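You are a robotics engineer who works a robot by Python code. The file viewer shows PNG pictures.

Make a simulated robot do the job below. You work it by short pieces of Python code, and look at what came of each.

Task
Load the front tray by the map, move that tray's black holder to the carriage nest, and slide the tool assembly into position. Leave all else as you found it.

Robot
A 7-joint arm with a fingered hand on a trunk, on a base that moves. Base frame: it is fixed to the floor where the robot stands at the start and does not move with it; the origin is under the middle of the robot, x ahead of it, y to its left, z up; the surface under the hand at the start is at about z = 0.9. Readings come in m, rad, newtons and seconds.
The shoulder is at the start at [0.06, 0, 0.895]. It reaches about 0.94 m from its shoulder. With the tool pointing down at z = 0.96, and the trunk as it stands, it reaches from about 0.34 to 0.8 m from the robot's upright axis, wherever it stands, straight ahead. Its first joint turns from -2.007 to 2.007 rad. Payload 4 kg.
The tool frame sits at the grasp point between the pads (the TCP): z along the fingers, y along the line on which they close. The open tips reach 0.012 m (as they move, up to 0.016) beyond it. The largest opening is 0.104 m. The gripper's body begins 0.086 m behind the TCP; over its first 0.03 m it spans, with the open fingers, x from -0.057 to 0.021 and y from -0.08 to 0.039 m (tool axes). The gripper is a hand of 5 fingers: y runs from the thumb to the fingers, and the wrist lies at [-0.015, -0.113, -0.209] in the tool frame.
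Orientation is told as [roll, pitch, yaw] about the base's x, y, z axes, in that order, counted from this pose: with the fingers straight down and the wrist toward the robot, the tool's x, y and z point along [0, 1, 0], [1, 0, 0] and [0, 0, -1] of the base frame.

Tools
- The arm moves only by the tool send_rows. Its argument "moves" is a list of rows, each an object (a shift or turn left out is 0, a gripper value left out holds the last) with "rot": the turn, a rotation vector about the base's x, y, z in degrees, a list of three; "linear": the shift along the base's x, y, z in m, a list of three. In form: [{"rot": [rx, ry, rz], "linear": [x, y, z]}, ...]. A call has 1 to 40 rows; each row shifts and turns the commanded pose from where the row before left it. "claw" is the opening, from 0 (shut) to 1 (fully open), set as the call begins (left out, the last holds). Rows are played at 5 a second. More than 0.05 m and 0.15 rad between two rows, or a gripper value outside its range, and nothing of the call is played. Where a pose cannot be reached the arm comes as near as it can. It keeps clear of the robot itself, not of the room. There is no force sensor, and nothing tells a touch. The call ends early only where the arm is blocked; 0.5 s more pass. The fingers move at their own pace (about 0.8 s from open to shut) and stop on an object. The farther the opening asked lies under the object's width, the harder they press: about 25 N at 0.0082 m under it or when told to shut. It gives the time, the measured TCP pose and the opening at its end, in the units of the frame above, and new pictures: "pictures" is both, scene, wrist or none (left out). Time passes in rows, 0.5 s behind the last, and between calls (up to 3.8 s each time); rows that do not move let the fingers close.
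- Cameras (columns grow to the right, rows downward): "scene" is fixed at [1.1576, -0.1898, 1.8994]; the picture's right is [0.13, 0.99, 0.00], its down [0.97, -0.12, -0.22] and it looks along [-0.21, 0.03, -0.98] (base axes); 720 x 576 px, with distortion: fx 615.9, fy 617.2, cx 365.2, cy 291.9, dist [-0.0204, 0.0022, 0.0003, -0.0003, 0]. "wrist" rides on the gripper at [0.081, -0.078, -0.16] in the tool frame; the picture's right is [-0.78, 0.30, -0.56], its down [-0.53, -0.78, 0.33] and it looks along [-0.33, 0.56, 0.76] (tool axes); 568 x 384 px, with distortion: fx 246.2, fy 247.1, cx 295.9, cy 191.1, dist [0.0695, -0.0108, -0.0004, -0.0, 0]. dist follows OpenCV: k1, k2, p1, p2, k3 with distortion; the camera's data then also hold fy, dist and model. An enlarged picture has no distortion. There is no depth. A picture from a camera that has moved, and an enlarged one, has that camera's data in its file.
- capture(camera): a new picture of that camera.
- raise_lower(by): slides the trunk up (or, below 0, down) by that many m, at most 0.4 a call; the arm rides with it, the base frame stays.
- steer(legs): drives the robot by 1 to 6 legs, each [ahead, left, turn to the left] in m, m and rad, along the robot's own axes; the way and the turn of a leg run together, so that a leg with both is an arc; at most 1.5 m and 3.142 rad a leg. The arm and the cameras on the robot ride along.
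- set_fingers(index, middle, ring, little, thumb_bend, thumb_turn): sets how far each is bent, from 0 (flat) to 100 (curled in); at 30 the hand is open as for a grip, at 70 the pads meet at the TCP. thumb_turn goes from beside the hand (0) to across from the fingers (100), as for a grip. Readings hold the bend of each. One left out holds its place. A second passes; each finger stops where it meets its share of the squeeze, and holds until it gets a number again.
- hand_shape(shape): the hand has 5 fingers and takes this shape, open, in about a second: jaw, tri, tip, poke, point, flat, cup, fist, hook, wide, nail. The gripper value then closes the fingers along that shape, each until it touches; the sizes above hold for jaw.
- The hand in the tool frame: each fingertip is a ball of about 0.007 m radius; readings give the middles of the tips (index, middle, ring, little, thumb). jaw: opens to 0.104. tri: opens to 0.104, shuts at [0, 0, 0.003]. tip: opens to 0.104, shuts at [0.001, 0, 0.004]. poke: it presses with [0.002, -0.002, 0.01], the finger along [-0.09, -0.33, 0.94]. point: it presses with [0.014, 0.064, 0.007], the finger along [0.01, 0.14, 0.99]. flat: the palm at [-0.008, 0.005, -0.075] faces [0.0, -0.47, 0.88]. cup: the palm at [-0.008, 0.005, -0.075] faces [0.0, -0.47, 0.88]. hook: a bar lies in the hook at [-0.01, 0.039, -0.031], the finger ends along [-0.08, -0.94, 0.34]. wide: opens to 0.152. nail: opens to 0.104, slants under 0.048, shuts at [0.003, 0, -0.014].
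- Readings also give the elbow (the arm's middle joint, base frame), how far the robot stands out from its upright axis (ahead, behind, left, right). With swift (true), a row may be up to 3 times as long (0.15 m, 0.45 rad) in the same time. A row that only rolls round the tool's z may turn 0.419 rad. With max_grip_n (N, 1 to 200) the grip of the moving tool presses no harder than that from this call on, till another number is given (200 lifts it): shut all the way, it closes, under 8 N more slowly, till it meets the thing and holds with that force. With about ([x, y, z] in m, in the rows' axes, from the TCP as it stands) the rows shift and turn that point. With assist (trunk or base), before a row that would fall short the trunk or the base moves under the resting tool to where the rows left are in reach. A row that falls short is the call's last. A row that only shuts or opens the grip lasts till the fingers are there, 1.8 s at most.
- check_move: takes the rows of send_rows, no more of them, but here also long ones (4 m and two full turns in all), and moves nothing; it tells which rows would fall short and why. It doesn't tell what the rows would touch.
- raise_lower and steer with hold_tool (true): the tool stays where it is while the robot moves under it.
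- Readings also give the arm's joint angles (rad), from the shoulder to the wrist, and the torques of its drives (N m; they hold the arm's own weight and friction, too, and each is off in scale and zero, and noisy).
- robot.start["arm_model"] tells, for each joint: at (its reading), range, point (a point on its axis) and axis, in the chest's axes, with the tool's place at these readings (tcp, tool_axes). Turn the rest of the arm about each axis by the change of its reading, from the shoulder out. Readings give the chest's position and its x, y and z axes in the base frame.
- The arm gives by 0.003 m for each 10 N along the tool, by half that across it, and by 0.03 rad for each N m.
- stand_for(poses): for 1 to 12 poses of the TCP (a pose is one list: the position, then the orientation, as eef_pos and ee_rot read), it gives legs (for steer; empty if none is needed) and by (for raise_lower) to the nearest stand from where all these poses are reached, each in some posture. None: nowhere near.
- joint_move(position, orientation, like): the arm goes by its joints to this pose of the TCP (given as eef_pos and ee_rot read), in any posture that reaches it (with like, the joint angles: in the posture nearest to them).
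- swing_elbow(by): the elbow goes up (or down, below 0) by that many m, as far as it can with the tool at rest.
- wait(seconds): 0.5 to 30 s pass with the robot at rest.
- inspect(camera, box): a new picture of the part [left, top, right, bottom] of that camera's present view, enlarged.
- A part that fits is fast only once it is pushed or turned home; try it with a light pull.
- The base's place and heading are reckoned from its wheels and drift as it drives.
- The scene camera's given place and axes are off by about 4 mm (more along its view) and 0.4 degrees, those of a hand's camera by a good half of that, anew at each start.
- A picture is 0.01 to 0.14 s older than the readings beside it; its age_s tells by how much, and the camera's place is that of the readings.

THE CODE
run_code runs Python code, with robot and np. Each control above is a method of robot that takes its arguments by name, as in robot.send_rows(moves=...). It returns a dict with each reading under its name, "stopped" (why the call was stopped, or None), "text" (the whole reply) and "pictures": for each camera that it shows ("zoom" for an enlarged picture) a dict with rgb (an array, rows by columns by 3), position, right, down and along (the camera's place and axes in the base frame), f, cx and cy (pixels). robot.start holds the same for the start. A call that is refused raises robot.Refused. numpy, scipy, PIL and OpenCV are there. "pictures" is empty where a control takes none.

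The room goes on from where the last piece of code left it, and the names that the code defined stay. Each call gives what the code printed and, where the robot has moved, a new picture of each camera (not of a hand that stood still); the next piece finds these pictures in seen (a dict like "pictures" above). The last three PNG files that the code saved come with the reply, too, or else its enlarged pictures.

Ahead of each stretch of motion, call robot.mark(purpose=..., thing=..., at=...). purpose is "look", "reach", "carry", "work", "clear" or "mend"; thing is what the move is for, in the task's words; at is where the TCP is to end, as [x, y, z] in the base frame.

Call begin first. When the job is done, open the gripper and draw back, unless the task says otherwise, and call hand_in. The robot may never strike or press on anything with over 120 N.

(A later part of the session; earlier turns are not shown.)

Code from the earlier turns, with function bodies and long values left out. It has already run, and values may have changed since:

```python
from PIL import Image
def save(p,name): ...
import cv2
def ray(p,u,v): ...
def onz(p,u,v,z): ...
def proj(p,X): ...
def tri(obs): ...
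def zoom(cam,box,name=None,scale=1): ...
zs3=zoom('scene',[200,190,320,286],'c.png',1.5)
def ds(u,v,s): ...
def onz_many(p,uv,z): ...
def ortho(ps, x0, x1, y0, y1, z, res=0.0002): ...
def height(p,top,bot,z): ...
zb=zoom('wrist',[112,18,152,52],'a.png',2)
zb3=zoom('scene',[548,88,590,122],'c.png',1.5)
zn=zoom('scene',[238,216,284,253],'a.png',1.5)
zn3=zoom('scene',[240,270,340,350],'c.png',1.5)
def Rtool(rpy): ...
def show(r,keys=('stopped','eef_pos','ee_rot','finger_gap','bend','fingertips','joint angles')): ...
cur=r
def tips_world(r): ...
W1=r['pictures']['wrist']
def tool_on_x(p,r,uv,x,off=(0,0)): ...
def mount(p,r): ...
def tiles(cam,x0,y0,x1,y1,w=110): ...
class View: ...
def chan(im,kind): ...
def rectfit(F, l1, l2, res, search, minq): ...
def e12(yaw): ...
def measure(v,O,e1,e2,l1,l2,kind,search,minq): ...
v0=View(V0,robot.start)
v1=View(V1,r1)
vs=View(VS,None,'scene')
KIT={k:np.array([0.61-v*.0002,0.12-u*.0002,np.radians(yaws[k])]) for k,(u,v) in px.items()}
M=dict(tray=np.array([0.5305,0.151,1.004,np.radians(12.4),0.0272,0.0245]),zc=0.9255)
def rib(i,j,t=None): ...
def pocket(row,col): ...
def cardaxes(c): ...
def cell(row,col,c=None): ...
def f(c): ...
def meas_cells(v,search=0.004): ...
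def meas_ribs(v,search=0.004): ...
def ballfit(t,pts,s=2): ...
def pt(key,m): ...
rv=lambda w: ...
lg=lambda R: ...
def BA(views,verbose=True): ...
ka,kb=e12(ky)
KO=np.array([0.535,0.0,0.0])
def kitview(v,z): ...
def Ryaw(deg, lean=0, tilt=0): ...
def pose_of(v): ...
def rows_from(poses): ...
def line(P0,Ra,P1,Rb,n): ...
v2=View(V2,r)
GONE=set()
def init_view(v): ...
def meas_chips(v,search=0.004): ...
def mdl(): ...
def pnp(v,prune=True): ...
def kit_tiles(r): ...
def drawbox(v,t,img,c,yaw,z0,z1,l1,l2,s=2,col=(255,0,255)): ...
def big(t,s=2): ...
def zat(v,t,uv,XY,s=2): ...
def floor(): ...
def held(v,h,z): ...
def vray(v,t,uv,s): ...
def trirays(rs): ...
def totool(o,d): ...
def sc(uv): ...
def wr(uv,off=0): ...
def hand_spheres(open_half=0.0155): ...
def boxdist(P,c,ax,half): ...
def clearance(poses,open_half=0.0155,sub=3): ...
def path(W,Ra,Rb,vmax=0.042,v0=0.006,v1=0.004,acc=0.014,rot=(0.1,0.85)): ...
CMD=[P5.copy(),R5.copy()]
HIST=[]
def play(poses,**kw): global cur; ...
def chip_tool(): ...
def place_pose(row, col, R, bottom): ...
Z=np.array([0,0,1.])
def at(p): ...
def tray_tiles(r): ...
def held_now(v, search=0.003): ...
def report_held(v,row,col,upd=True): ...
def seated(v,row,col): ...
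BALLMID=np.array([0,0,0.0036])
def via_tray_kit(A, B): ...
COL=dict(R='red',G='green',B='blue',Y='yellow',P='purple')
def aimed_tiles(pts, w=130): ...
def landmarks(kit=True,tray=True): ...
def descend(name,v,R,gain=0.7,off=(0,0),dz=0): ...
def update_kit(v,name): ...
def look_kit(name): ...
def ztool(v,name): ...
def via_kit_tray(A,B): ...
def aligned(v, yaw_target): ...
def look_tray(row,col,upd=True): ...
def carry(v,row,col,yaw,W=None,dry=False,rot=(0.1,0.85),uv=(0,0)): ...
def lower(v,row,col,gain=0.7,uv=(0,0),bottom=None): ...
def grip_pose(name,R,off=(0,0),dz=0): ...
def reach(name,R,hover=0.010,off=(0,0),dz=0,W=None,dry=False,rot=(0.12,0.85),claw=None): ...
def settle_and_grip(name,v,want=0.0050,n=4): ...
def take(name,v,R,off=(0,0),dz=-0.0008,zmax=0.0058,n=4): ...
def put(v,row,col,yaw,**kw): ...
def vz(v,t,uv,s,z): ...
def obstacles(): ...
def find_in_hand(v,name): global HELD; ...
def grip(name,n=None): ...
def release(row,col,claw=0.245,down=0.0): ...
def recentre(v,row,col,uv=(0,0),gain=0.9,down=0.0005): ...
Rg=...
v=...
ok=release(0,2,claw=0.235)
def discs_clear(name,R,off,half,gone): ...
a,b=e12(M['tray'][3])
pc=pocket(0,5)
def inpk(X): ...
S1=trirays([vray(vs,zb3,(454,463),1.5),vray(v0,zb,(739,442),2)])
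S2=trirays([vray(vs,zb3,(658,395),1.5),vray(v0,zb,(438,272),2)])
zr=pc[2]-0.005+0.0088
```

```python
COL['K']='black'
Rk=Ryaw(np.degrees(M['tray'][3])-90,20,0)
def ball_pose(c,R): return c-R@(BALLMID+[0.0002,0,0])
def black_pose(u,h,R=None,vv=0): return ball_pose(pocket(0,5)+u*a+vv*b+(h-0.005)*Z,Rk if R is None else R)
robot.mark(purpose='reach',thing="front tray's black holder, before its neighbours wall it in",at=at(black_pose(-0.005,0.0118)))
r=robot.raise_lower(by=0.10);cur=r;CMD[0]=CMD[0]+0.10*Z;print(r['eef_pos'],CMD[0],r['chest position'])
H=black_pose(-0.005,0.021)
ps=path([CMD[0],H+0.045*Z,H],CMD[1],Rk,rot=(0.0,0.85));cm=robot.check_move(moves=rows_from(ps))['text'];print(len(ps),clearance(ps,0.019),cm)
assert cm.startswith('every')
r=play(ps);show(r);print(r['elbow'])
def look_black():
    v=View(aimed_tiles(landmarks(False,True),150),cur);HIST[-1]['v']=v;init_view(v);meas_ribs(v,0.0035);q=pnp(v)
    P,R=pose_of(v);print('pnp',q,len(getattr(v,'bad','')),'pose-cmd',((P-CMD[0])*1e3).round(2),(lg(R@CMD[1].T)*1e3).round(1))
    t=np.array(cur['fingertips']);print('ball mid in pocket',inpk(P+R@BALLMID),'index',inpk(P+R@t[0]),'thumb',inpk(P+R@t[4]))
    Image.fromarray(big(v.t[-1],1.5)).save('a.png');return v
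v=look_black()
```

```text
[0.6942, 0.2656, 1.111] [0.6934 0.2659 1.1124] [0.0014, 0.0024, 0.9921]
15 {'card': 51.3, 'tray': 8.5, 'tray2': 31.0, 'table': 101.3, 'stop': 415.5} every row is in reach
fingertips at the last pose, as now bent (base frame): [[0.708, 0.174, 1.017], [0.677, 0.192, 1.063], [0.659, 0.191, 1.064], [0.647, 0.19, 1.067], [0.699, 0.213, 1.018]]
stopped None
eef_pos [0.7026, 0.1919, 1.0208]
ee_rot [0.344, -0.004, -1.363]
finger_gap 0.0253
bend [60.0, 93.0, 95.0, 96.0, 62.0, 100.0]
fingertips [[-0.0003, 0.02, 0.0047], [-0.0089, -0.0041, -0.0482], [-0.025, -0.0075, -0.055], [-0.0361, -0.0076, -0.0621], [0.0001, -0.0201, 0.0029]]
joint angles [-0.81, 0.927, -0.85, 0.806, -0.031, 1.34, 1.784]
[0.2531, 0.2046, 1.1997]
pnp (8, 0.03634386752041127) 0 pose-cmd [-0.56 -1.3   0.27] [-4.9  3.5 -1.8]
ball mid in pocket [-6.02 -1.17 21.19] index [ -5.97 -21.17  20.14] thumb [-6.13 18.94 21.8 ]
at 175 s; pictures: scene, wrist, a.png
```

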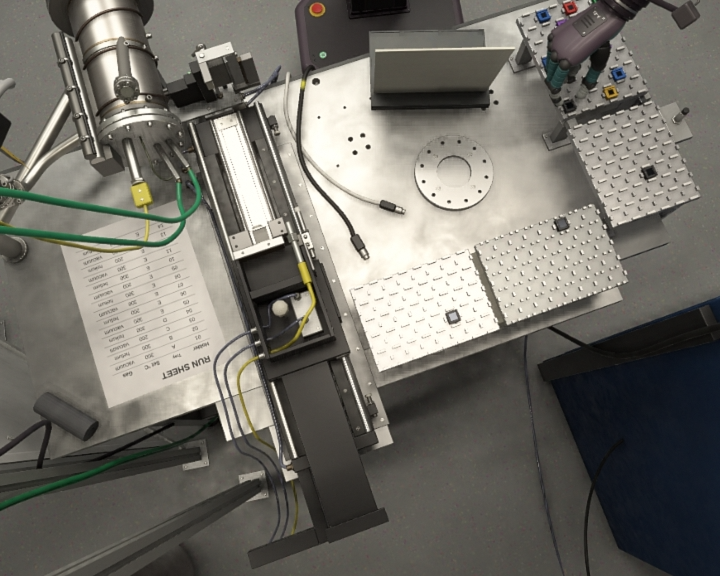

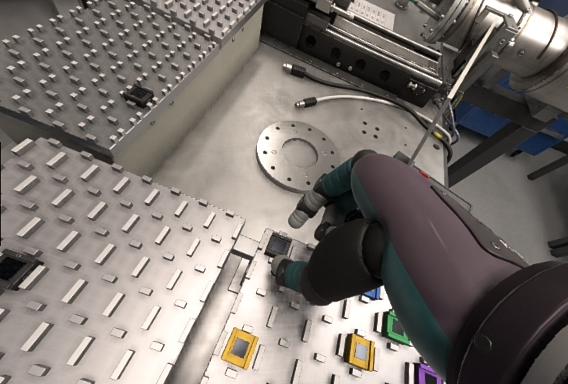

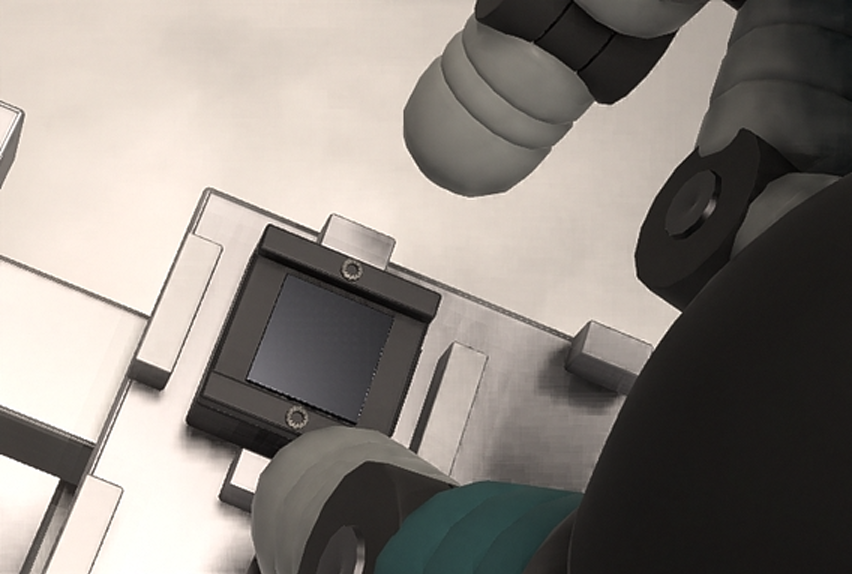

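```python
def screws(v,c,yaw,search=0.004):
    e1,e2=e12(yaw);out=[]
    for s in (-1,1):
        O=c+s*0.0076*e2;im=v.patch(O,e1,e2,search+0.0015,search+0.0015,0.00005)
        if im is None: out.append(None);continue
        F=im.astype(np.float32).mean(2);yy,xx=np.mgrid[-28:29,-28:29];rr=np.hypot(xx,yy)*0.05
        ring=np.exp(-((rr-0.72)/0.17)**2)
        T=(ring*80+60).astype(np.float32)
        sc=cv2.matchTemplate(np.clip(F,0,170),T,cv2.TM_CCOEFF_NORMED);i,j=np.unravel_index(sc.argmax(),sc.shape)
        out.append((O+(i+28-F.shape[0]//2)*0.00005*e1+(j+28-F.shape[1]//2)*0.00005*e2,float(sc.max())))
    return out
def black_in_pocket(v,c=None):
    s=screws(v,pocket(0,5)+0.0044*Z if c is None else c,M['tray'][3]);print('screws',[None if x is None else (inpk(x[0]),round(x[1],2)) for x in s]);return s
black_in_pocket(v)
P,R=pose_of(v);err=P-CMD[0];G=black_pose(-0.005,0.0119)-np.array([0.8,0.7,0.6])*err;A=CMD[0]
r=play([tuple(CMD),(np.r_[G[:2],.75*A[2]+.25*G[2]],Rk),(np.r_[G[:2],.25*A[2]+.75*G[2]],Rk),(G,Rk)])
v=look_black();black_in_pocket(v)
```

```text
screws [(array([ 2.6, -9.6,  9.4]), 0.35), (array([-0.1 ,  7.55,  9.4 ]), 0.61)]
pnp (9, 0.024224824674541186) 0 pose-cmd [-0.78 -1.22  0.34] [-4.2  3.6 -1. ]
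ball mid in pocket [-5.6  -0.25 12.01] index [ -5.53 -20.26  10.94] thumb [-5.72 19.85 12.63]
screws [(array([-1.6 , -9.65,  9.4 ]), 0.35), (array([-0.05,  7.55,  9.4 ]), 0.6)]
at 177 s; pictures: scene, wrist, a.png
```

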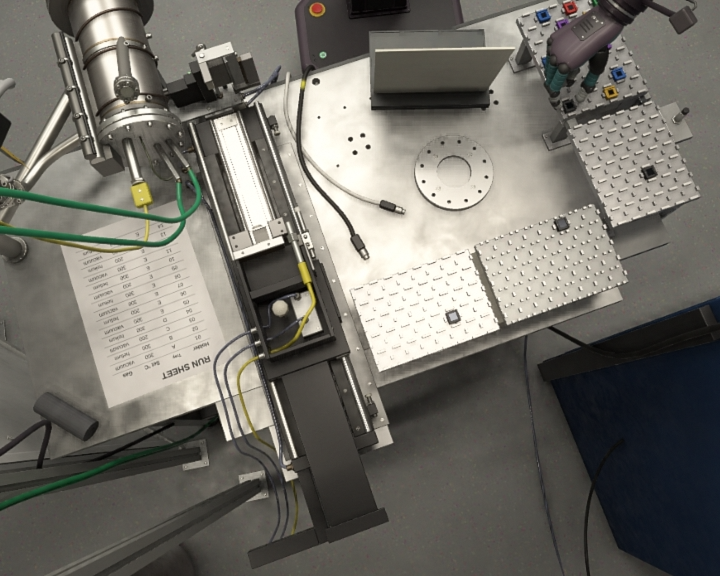

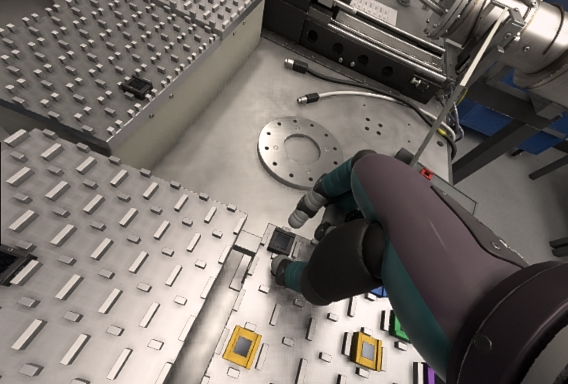

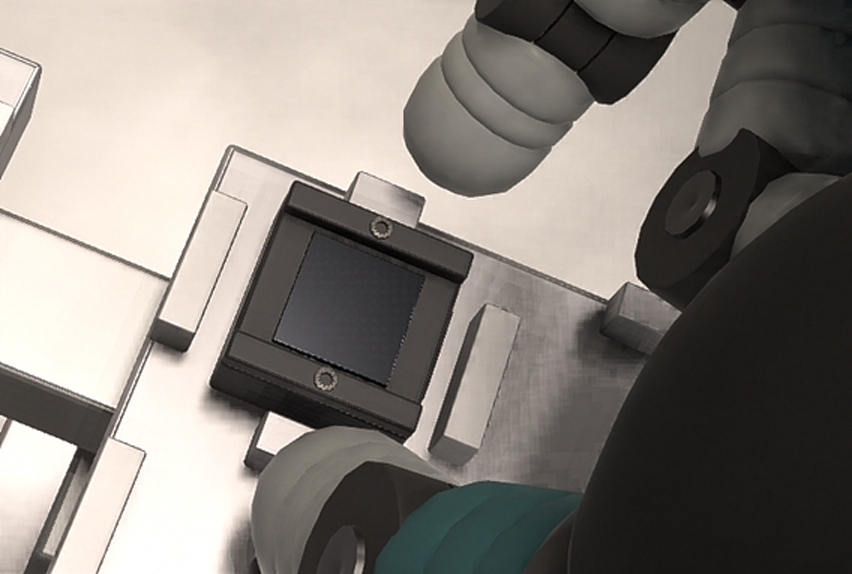

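```python
def screws(v,c,yaw,search=0.004):
    e1,e2=e12(yaw);out=[]
    for s in (-1,1):
        O=c+s*0.0076*e2;im=v.patch(O,e1,e2,search+0.001,search+0.001,0.00005)
        if im is None: out.append(None);continue
        F=im.astype(np.float32).mean(2);F=cv2.morphologyEx(F,cv2.MORPH_TOPHAT,cv2.getStructuringElement(cv2.MORPH_ELLIPSE,(21,21)))
        yy,xx=np.mgrid[-24:25,-24:25];rr=np.hypot(xx,yy)*0.05
        T=np.exp(-((rr-0.7)/0.2)**2).astype(np.float32)
        sc=cv2.matchTemplate(F+np.random.rand(*F.shape).astype(np.float32)*6,T,cv2.TM_CCOEFF_NORMED);i,j=np.unravel_index(sc.argmax(),sc.shape)
        out.append((O+(i+24-F.shape[0]//2)*0.00005*e1+(j+24-F.shape[1]//2)*0.00005*e2,float(sc.max())))
    return out
black_in_pocket(v)
r=play([tuple(CMD)]*3,claw=0.152,max_grip_n=3);print(r['finger_gap'],r['bend'])
v=look_black();black_in_pocket(v)
```

```text
screws [(array([-0.05, -7.6 ,  9.4 ]), 0.6), (array([-0.05,  7.55,  9.4 ]), 0.63)]
0.0157 [64.0, 93.0, 95.0, 96.0, 64.0, 100.0]
pnp (9, 0.030137159404941848) 1 pose-cmd [-0.84 -1.36  0.6 ] [-5.3  3.3 -1.2]
ball mid in pocket [-5.68 -0.38 12.27] index [ -4.49 -15.18  11.92] thumb [-5.66 15.33 13.37]
screws [(array([ 0.  , -7.85,  9.4 ]), 0.64), (array([-0.15,  7.25,  9.4 ]), 0.61)]
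at 178 s; pictures: scene, wrist, a.png
```

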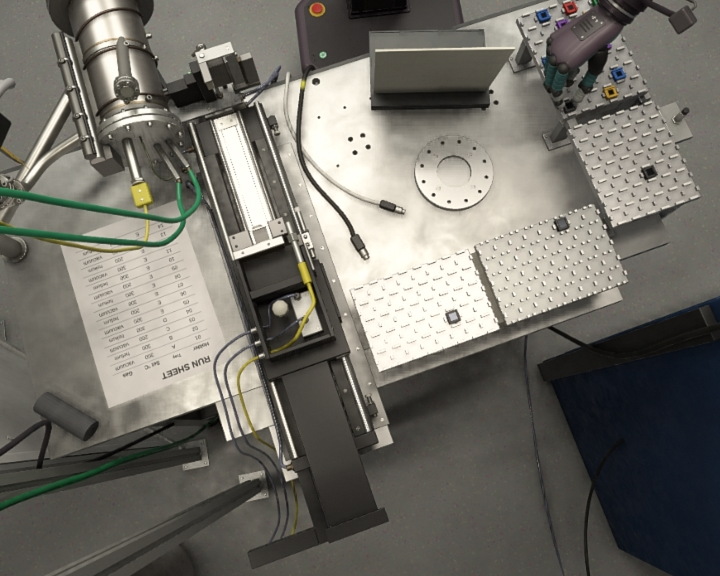

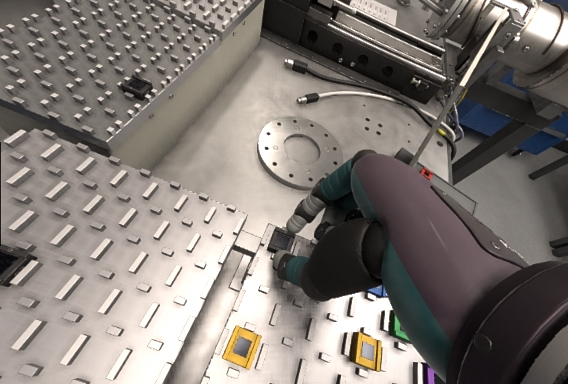

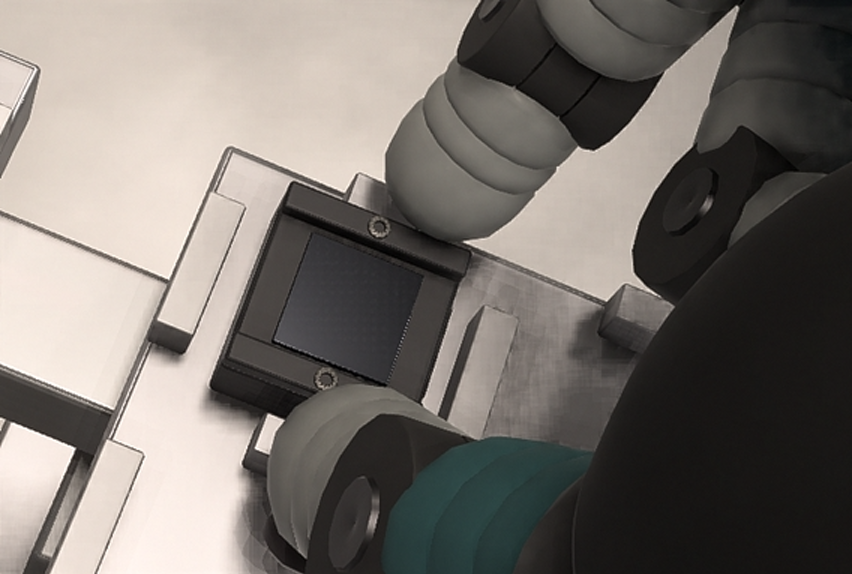

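```python
A=CMD[0]
r=play([tuple(CMD),(A-0.0003*a-0.0007*Z,Rk),(A-0.0012*a-0.0012*Z,Rk),(A-0.0021*a-0.0019*Z,Rk),(A-0.0022*a-0.0026*Z,Rk)]);print(r['finger_gap'],r['bend'])
v=look_black();black_in_pocket(v)
```

```text
0.0183 [65.0, 95.0, 98.0, 99.0, 64.0, 100.0]
pnp (9, 0.04106935275456532) 0 pose-cmd [-0.67 -0.55  1.53] [-7.6  1.1 -1.2]
ball mid in pocket [-7.54  0.37 10.6 ] index [ -7.39 -14.22  11.72] thumb [-7.98 15.28 11.18]
screws [(array([-1.55, -7.2 ,  9.4 ]), 0.62), (array([-1.85,  7.9 ,  9.4 ]), 0.56)]
at 180 s; pictures: scene, wrist, a.png
```

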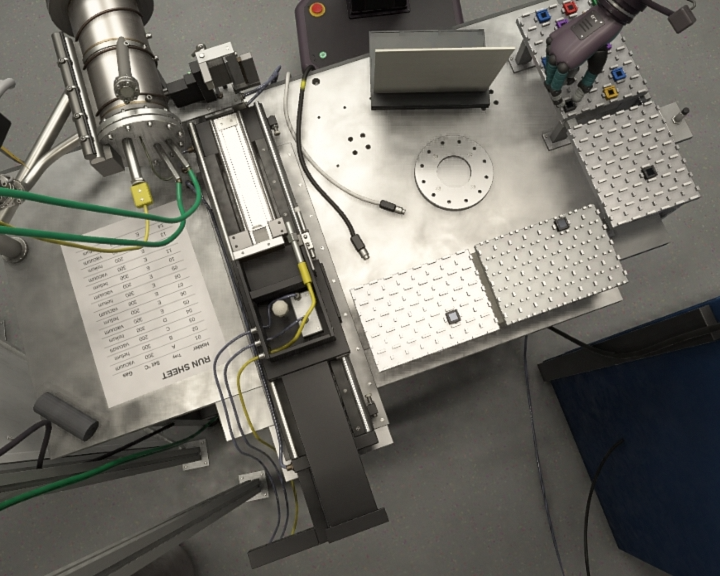

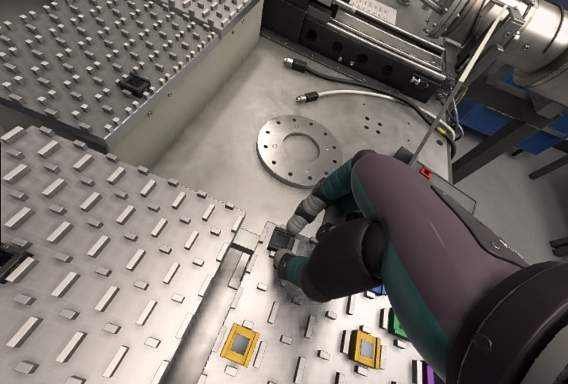

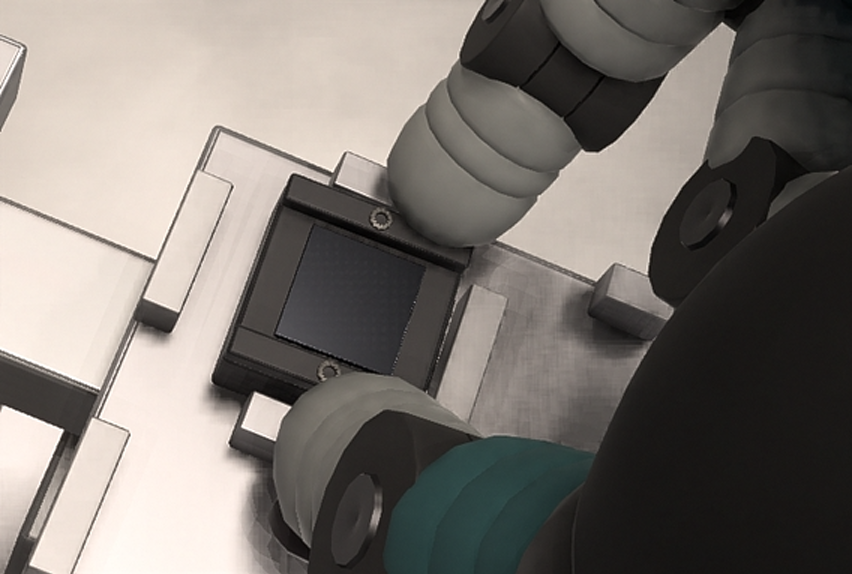

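```python
r=play([tuple(CMD)]*2,claw=0.215);print(r['finger_gap'],r['bend'])
v=look_black();black_in_pocket(v)
```

```text
0.0214 [64.0, 96.0, 98.0, 99.0, 63.0, 100.0]
pnp (10, 0.08960149536917167) 0 pose-cmd [-0.84 -0.13  1.13] [-5.1  3.3 -0.8]
ball mid in pocket [-7.62  0.82 10.2 ] index [ -7.   -13.87  11.45] thumb [-7.06 17.13 12.45]
screws [(array([-1.7, -6.6,  9.4]), 0.6), (array([-1.9,  8.6,  9.4]), 0.6)]
at 180 s; pictures: scene, wrist, a.png
```

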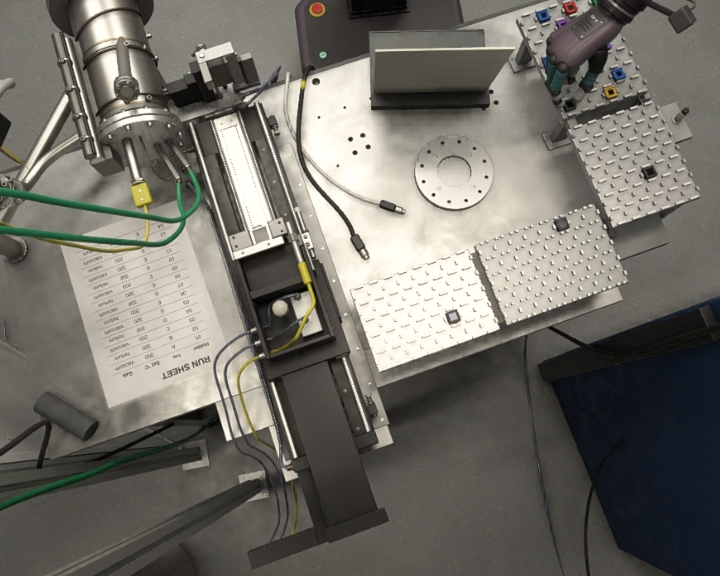

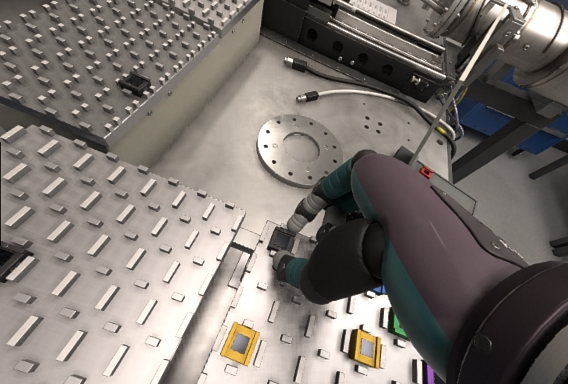

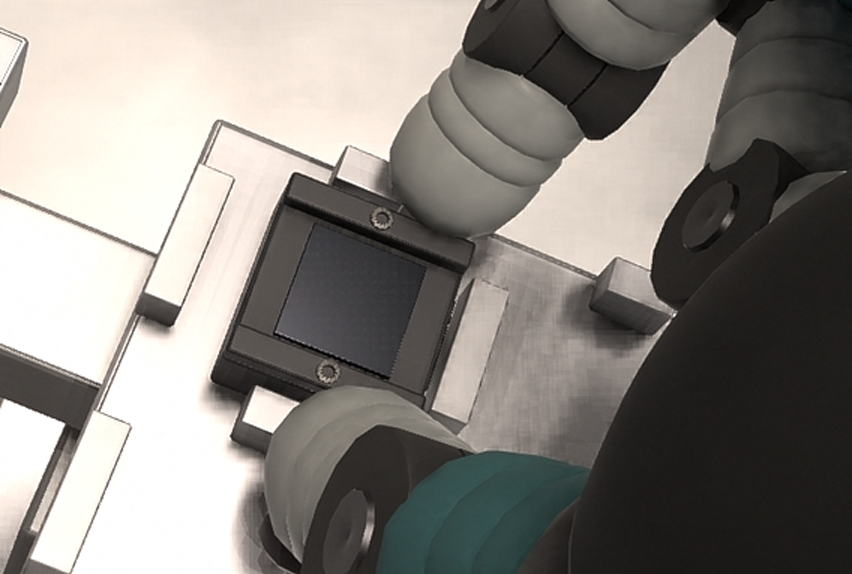

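```python
A=CMD[0]
r=play([tuple(CMD),tuple(CMD),(A-0.0003*a-0.0006*b,Rk),(A-0.0006*a-0.0012*b-0.0005*Z,Rk),(A-0.0006*a-0.0012*b-0.0011*Z,Rk)],claw=0.152);print(r['finger_gap'],r['bend'])
v=look_black();sK=black_in_pocket(v)
```

```text
0.0207 [64.0, 97.0, 99.0, 99.0, 63.0, 100.0]
pnp (10, 0.06888058186970383) 0 pose-cmd [-0.89  0.27  1.98] [-6.7  1.5 -0.6]
ball mid in pocket [-8.18  0.02  9.95] index [ -7.55 -14.67  11.23] thumb [-6.99 15.74 12.19]
screws [(array([-2.2, -8. ,  9.4]), 0.63), (array([-2.4,  7.1,  9.4]), 0.59)]
at 181 s; pictures: scene, wrist, a.png
```

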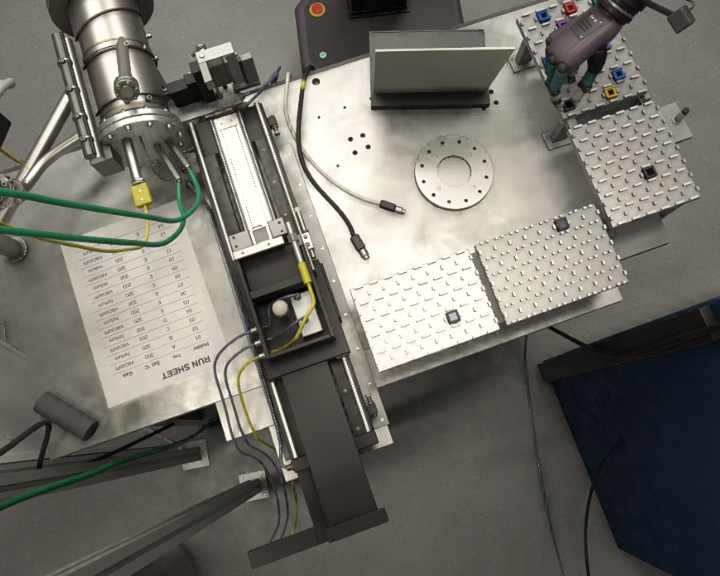

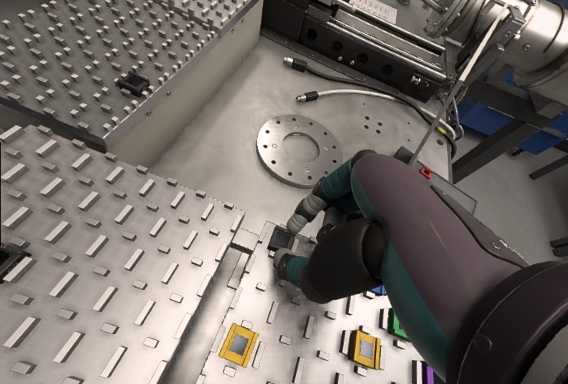

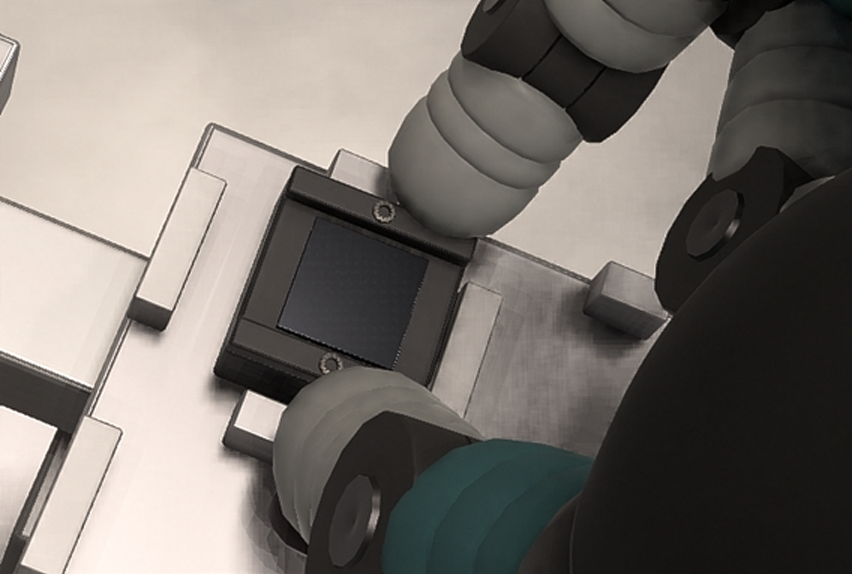

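```python
vK0=v
robot.mark(purpose='carry',thing="front tray's black holder, to set it by in the kit",at=[0.515,0.03,0.92])
A=CMD[0]
r=play([tuple(CMD),(A+0.0015*Z,Rk),(A+0.0035*Z+0.0003*a,Rk),(A+0.006*Z+0.0005*a,Rk)]);print(r['finger_gap'],r['bend'])
v=look_black()
def sc_cam(v,s): return [v.C.T@(x[0]-v.p) for x in s]
qK=sc_cam(vK0,sK);c=v.p+v.C@np.mean(qK,0);print('expected if held',inpk(c))
s=black_in_pocket(v,c)
```

```text
0.0167 [65.0, 97.0, 99.0, 99.0, 65.0, 100.0]
pnp (8, 0.02831349349603341) 0 pose-cmd [ 0.03 -0.53 -0.19] [-5.1  3.9 -1.2]
ball mid in pocket [-6.96 -0.94 13.78] index [ -6.3  -15.24  14.61] thumb [-6.57 12.06 15.34]
expected if held [-1.09 -1.42 13.21]
screws [(array([-1.19, -7.27, 13.21]), 0.58), (array([ 2.26,  8.98, 13.21]), 0.34)]
at 183 s; pictures: scene, wrist, a.png
```

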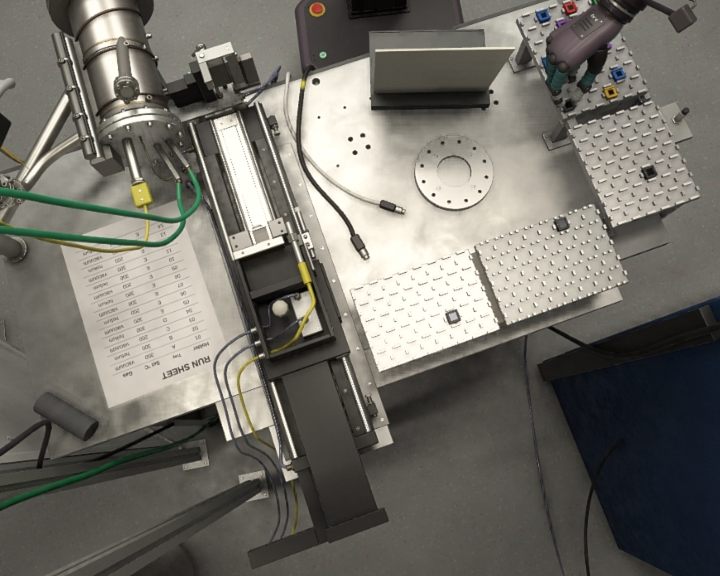

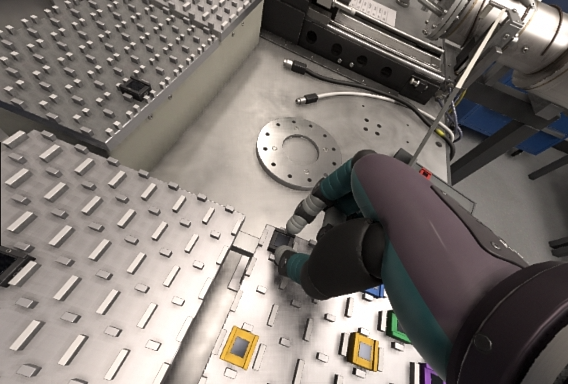

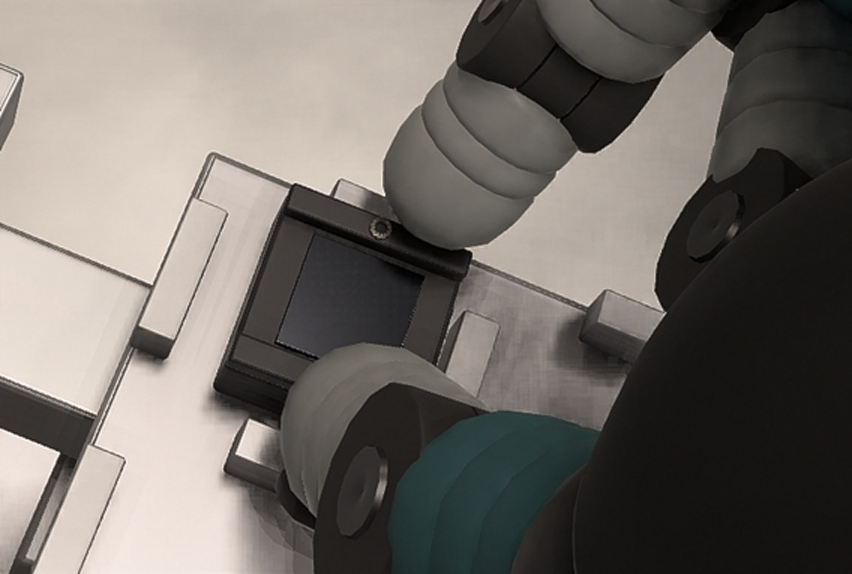

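```python
s=black_in_pocket(v)
N0=vz(vs,zn,(540,445),1.5,1.0);print(N0)
c=0
for i,h in enumerate(HIST):
    w=h['v']
    if w is None: continue
    q=(N0-w.p)@w.C;n=q[:2]/q[2];r2=(n**2).sum();uv=n*(1+0.0695*r2-0.0108*r2**2)*246.5+[295.9,191.1]
    if q[2]>0 and 0<uv[0]<568 and 0<uv[1]<384 and (uv[1]<150 or uv[0]>470 and uv[1]<240): print(i,uv.round(),w.p.round(3),sum(0<w.px(t,N0)[0,0]<568 and 0<w.px(t,N0)[0,1]<383 for t in w.t))
for w in (v0,v1,v2): print(w.norm(N0)*246+[296,191],[round(t['f']) for t in w.t if 0<w.px(t,N0)[0,0]<568 and 0<w.px(t,N0)[0,1]<383])
im0=robot.start['pictures']['wrist']['rgb'].astype(np.uint8);im1=W1['rgb'].astype(np.uint8)
Image.fromarray(np.hstack([cv2.resize(im0[90:190,370:450],None,fx=7,fy=7,interpolation=cv2.INTER_CUBIC),cv2.resize(im1[100:200,410:490],None,fx=7,fy=7,interpolation=cv2.INTER_CUBIC)])).save('b.png')
```

```text
screws [(array([-1.5, -9. ,  9.4]), 0.55), (array([2.  , 7.65, 9.4 ]), 0.34)]
[ 0.8591 -0.3146  1.    ]
3 [502. 107.] [0.435 0.079 1.093] 1
4 [508. 103.] [0.434 0.077 1.083] 0
5 [506. 104.] [0.434 0.077 1.085] 0
6 [509. 102.] [0.435 0.077 1.083] 0
7 [509. 103.] [0.435 0.077 1.082] 0
8 [509. 103.] [0.435 0.078 1.083] 0
9 [509. 102.] [0.435 0.077 1.082] 0
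35 [524. 145.] [0.463 0.098 1.091] 1
36 [532. 142.] [0.463 0.1   1.081] 0
37 [532. 142.] [0.462 0.099 1.082] 0
38 [519. 150.] [0.464 0.104 1.101] 1
71 [239. 106.] [ 0.443 -0.12   1.08 ] 0
72 [243. 113.] [ 0.443 -0.12   1.08 ] 0
83 [422.   0.] [0.465 0.031 1.092] 0
[[395.612 174.998]] [440]
[[433.7646 170.4327]] []
[[453.6763  79.3757]] []
at 183 s; pictures: b.png
```

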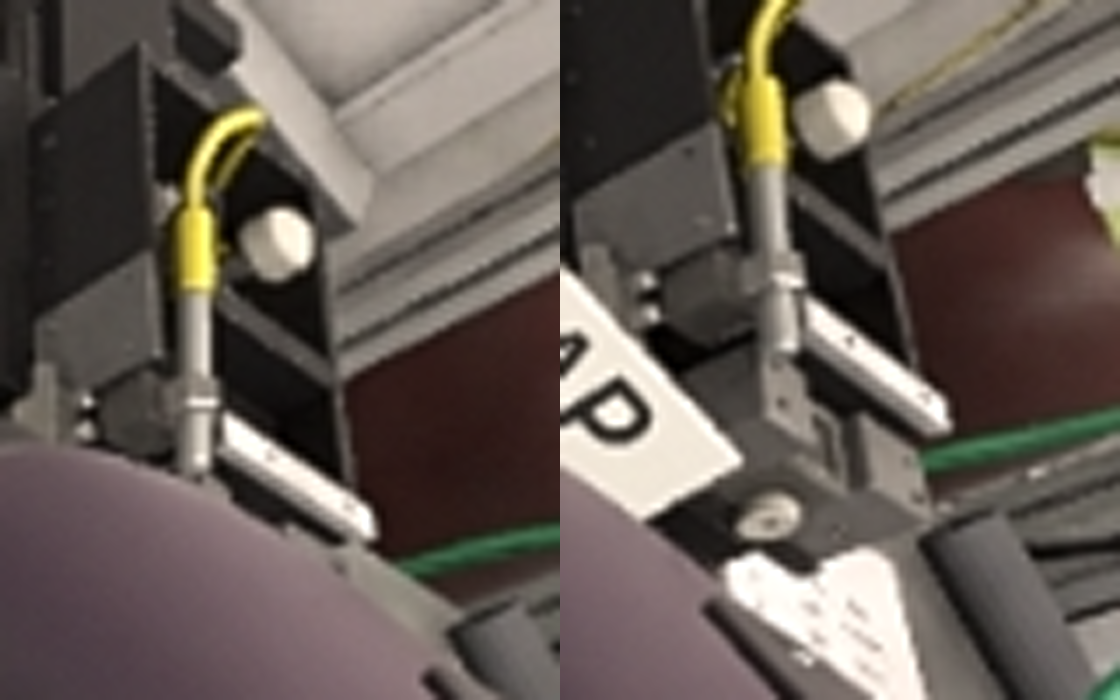

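```python
def fullray(w,pic,u,vv):
    K=np.array([[pic['f'],0,pic['cx']],[0,pic['fy'],pic['cy']],[0,0,1.]]);x,y=cv2.undistortPoints(np.array([[[u,vv]]],float),K,np.array(pic['dist'],float))[0,0]
    d=w.C@np.array([x,y,1.]);return w.p.copy(),d/np.linalg.norm(d)
cr=lambda u,vv:fullray(v1,W1,410+(u-560+.5)/7-.5,100+(vv+.5)/7-.5)
for nm,sr,wr_ in (('bar screw L',vray(vs,zn,(721,654),1.5),cr(852,342)),('bar screw R',vray(vs,zs3,(384,567),1.5),cr(913,395)),('block L front',vray(vs,zn,(963,153),1.5),cr(783,403)),
    ('block R front',vray(vs,zs3,(301,431),1.5),cr(918,497)),('block R rear',vray(vs,zs3,(327,509),1.5),cr(912,462)),('knob',vray(vs,zn3,(436,420),1.5),cr(832,118)),('nest',vray(vs,zn,(540,445),1.5),cr(826,442))):
    print(nm,trirays([sr,wr_]))
Image.fromarray(cv2.resize(im1[145:180,430:470],None,fx=22,fy=22,interpolation=cv2.INTER_LANCZOS4)).save('b.png')
z=zoom('wrist',[290,0,470,122],'a.png',2)
```

```text
bar screw L (array([ 0.8871, -0.2991,  1.0391]), [0.04, 0.04])
bar screw R (array([ 0.8958, -0.3373,  1.0371]), [1.45, 1.45])
block L front (array([ 0.853 , -0.2816,  1.0291]), [0.3, 0.3])
block R front (array([ 0.8681, -0.3509,  1.0294]), [0.77, 0.77])
block R rear (array([ 0.8816, -0.3482,  1.0294]), [0.13, 0.13])
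knob (array([ 0.9852, -0.2913,  1.0407]), [0.25, 0.25])
nest (array([ 0.8662, -0.3121,  1.0233]), [0.93, 0.93])
at 183 s; pictures: b.png, a.png
```

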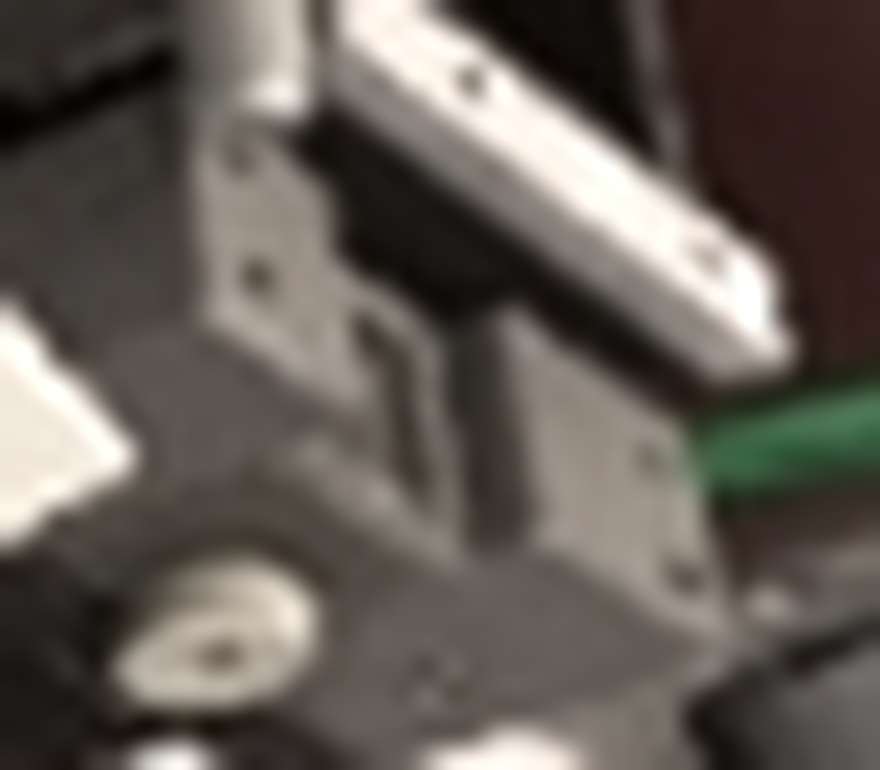

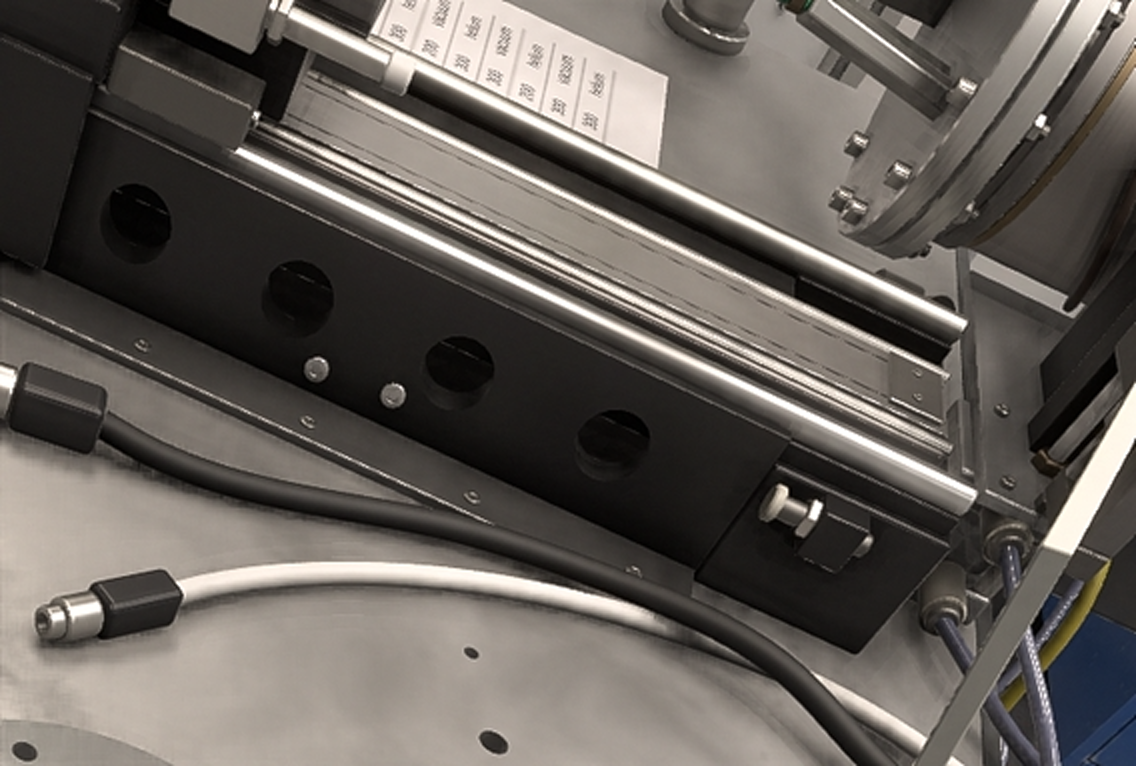

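```python
robot.mark(purpose='mend',thing="front tray's black holder",at=at(black_pose(-0.008,0.0098)))
r=play([tuple(CMD)]*2,claw=0.25);print(r['finger_gap'],r['bend'])
v=look_black();s=black_in_pocket(v)
```

```text
0.0244 [59.0, 93.0, 95.0, 96.0, 60.0, 100.0]
pnp (8, 0.021726219101694675) 0 pose-cmd [ 0.07 -0.55 -0.34] [-4.4  3.6 -1.2]
ball mid in pocket [-6.92 -0.97 13.63] index [ -6.42 -20.77  12.82] thumb [-7.16 20.03 14.31]
screws [(array([-1.5, -9. ,  9.4]), 0.62), (array([-1.85,  6.15,  9.4 ]), 0.65)]
at 184 s; pictures: scene, wrist, a.png
```

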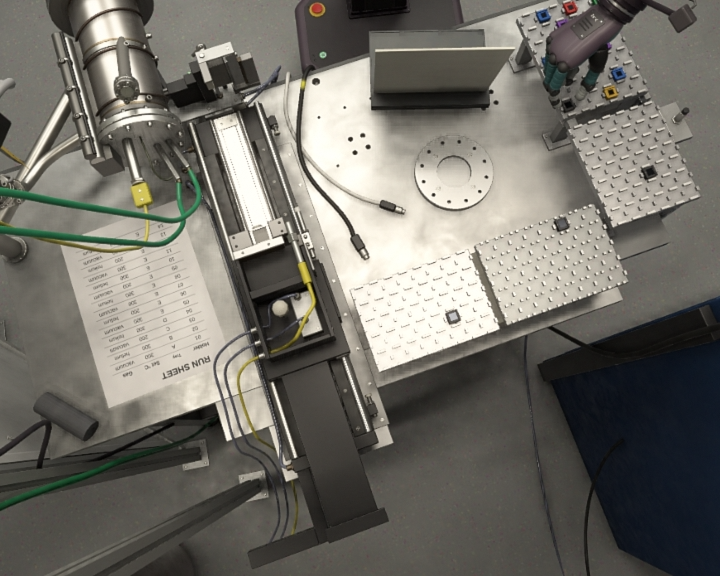

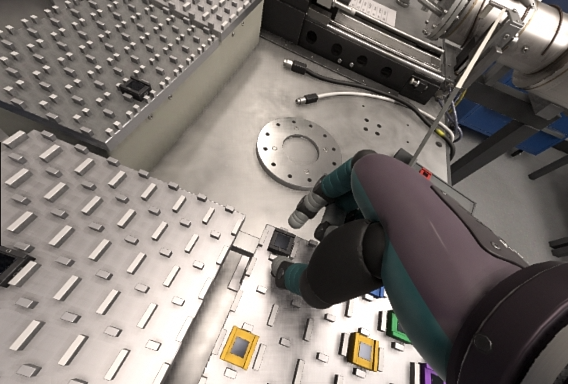

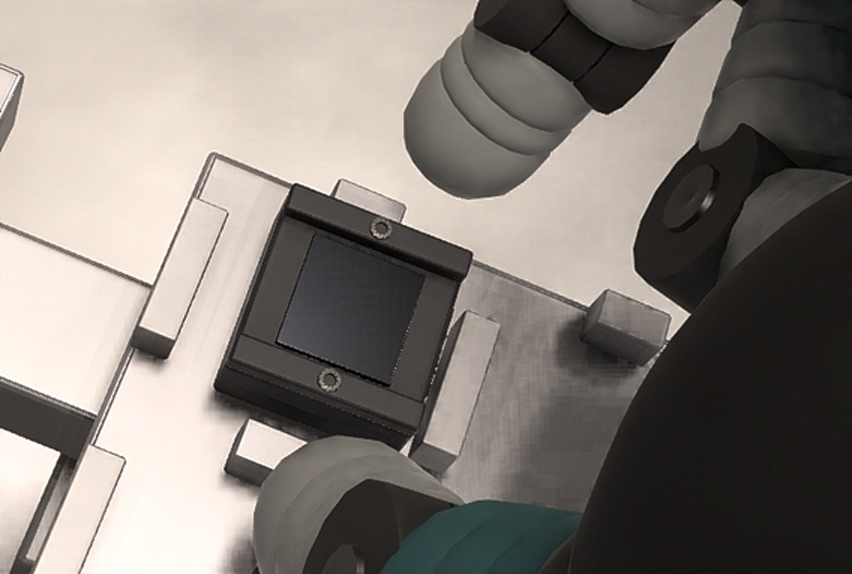

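```python
P,R=pose_of(v);err=P-CMD[0]
Rk2=rv(Z*np.radians(1.3))@rv(a*np.radians(4))@Rk
G=black_pose(-0.0071,0.0102,Rk2,-0.0016)-np.array([-0.0004,-0.0008,0.0001])
r=play(line(CMD[0],CMD[1],G,Rk2,2));v=look_black()
r=play([tuple(CMD)]*3,claw=0.155,max_grip_n=3);print(r['finger_gap'],r['bend'])
v=look_black();s=black_in_pocket(v)
```

```text
pnp (10, 0.06747677965173031) 0 pose-cmd [-0.61 -0.24  0.87] [-7.7 -2.3 -7.3]
ball mid in pocket [-7.37 -1.04 10.9 ] index [ -6.54 -20.74   8.81] thumb [-7.97 19.86 12.95]
0.0186 [66.0, 97.0, 98.0, 99.0, 63.0, 100.0]
pnp (8, 0.03521621771424481) 0 pose-cmd [-0.77 -0.59  1.58] [-6.  -3.3 -8.8]
ball mid in pocket [-7.6  -1.35 11.62] index [ -6.33 -13.94  11.32] thumb [-7.61 13.29 14.64]
screws [(array([-1.65, -7.6 ,  9.4 ]), 0.57), (array([-1.45,  7.75,  9.4 ]), 0.4)]
at 186 s; pictures: scene, wrist, a.png
```

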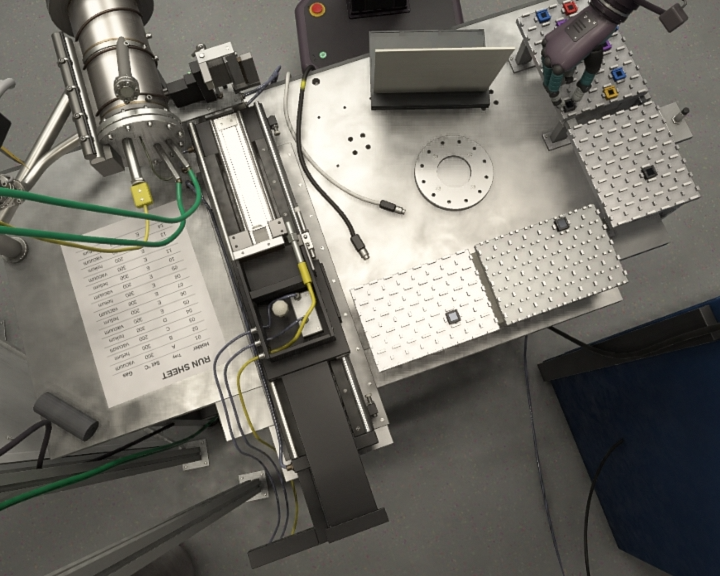

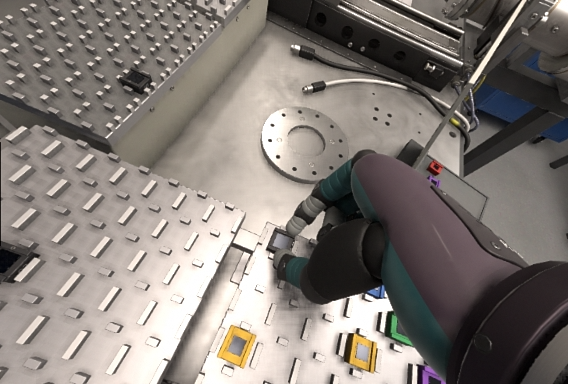

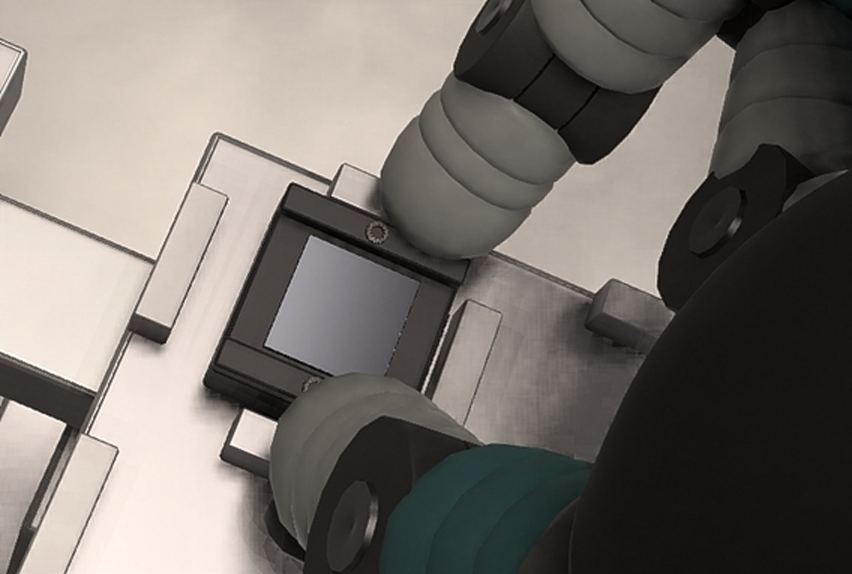

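```python
Rn=Ryaw(np.degrees(M['tray'][3]),0,0)
H=pocket(0,5)+0.035*Z
robot.mark(purpose='mend',thing="front tray's black holder",at=at(pocket(0,5)-0.004*Z))
ps=[tuple(CMD)]+path([CMD[0],CMD[0]+0.04*Z,H+0.008*Z,H],CMD[1],Rn,rot=(0.15,1.0),v0=0.003);cm=robot.check_move(moves=rows_from(ps))['text'];print(len(ps),clearance(ps[3:],0.021),cm[:25])
assert cm.startswith('every')
r=play(ps,claw=0.25)
r=robot.hand_shape(shape='nail');cur=r;show(r)
v=look_black();s=black_in_pocket(v)
```

```text
15 {'card': 31.0, 'tray': 11.0, 'tray2': 25.2, 'table': 102.7, 'stop': 396.6} every row is in reach
fin
stopped None
eef_pos [0.7091, 0.1933, 1.0369]
ee_rot [-0.001, -0.003, 0.207]
finger_gap 0.0931
bend [31.0, 93.0, 95.0, 96.0, 34.0, 100.0]
fingertips [[0.0007, 0.0579, 0.0019], [-0.0082, -0.0024, -0.0468], [-0.0252, -0.0073, -0.056], [-0.0362, -0.0078, -0.0623], [-0.0002, -0.0587, 0.0018]]
joint angles [-0.382, 0.649, -0.194, 1.002, 0.106, 0.848, 0.017]
pnp (25, 0.038496637647081486) 0 pose-cmd [ 0.21 -1.75 -0.12] [-1.6 -3.  -5.8]
ball mid in pocket [-0.15 -1.77 36.28] index [57.75 -1.4  38.13] thumb [-58.86  -1.62  37.92]
screws [(array([-1.65, -6.7 ,  9.4 ]), 0.72), (array([-1.6,  8.5,  9.4]), 0.69)]
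at 192 s; pictures: scene, wrist, a.png
```

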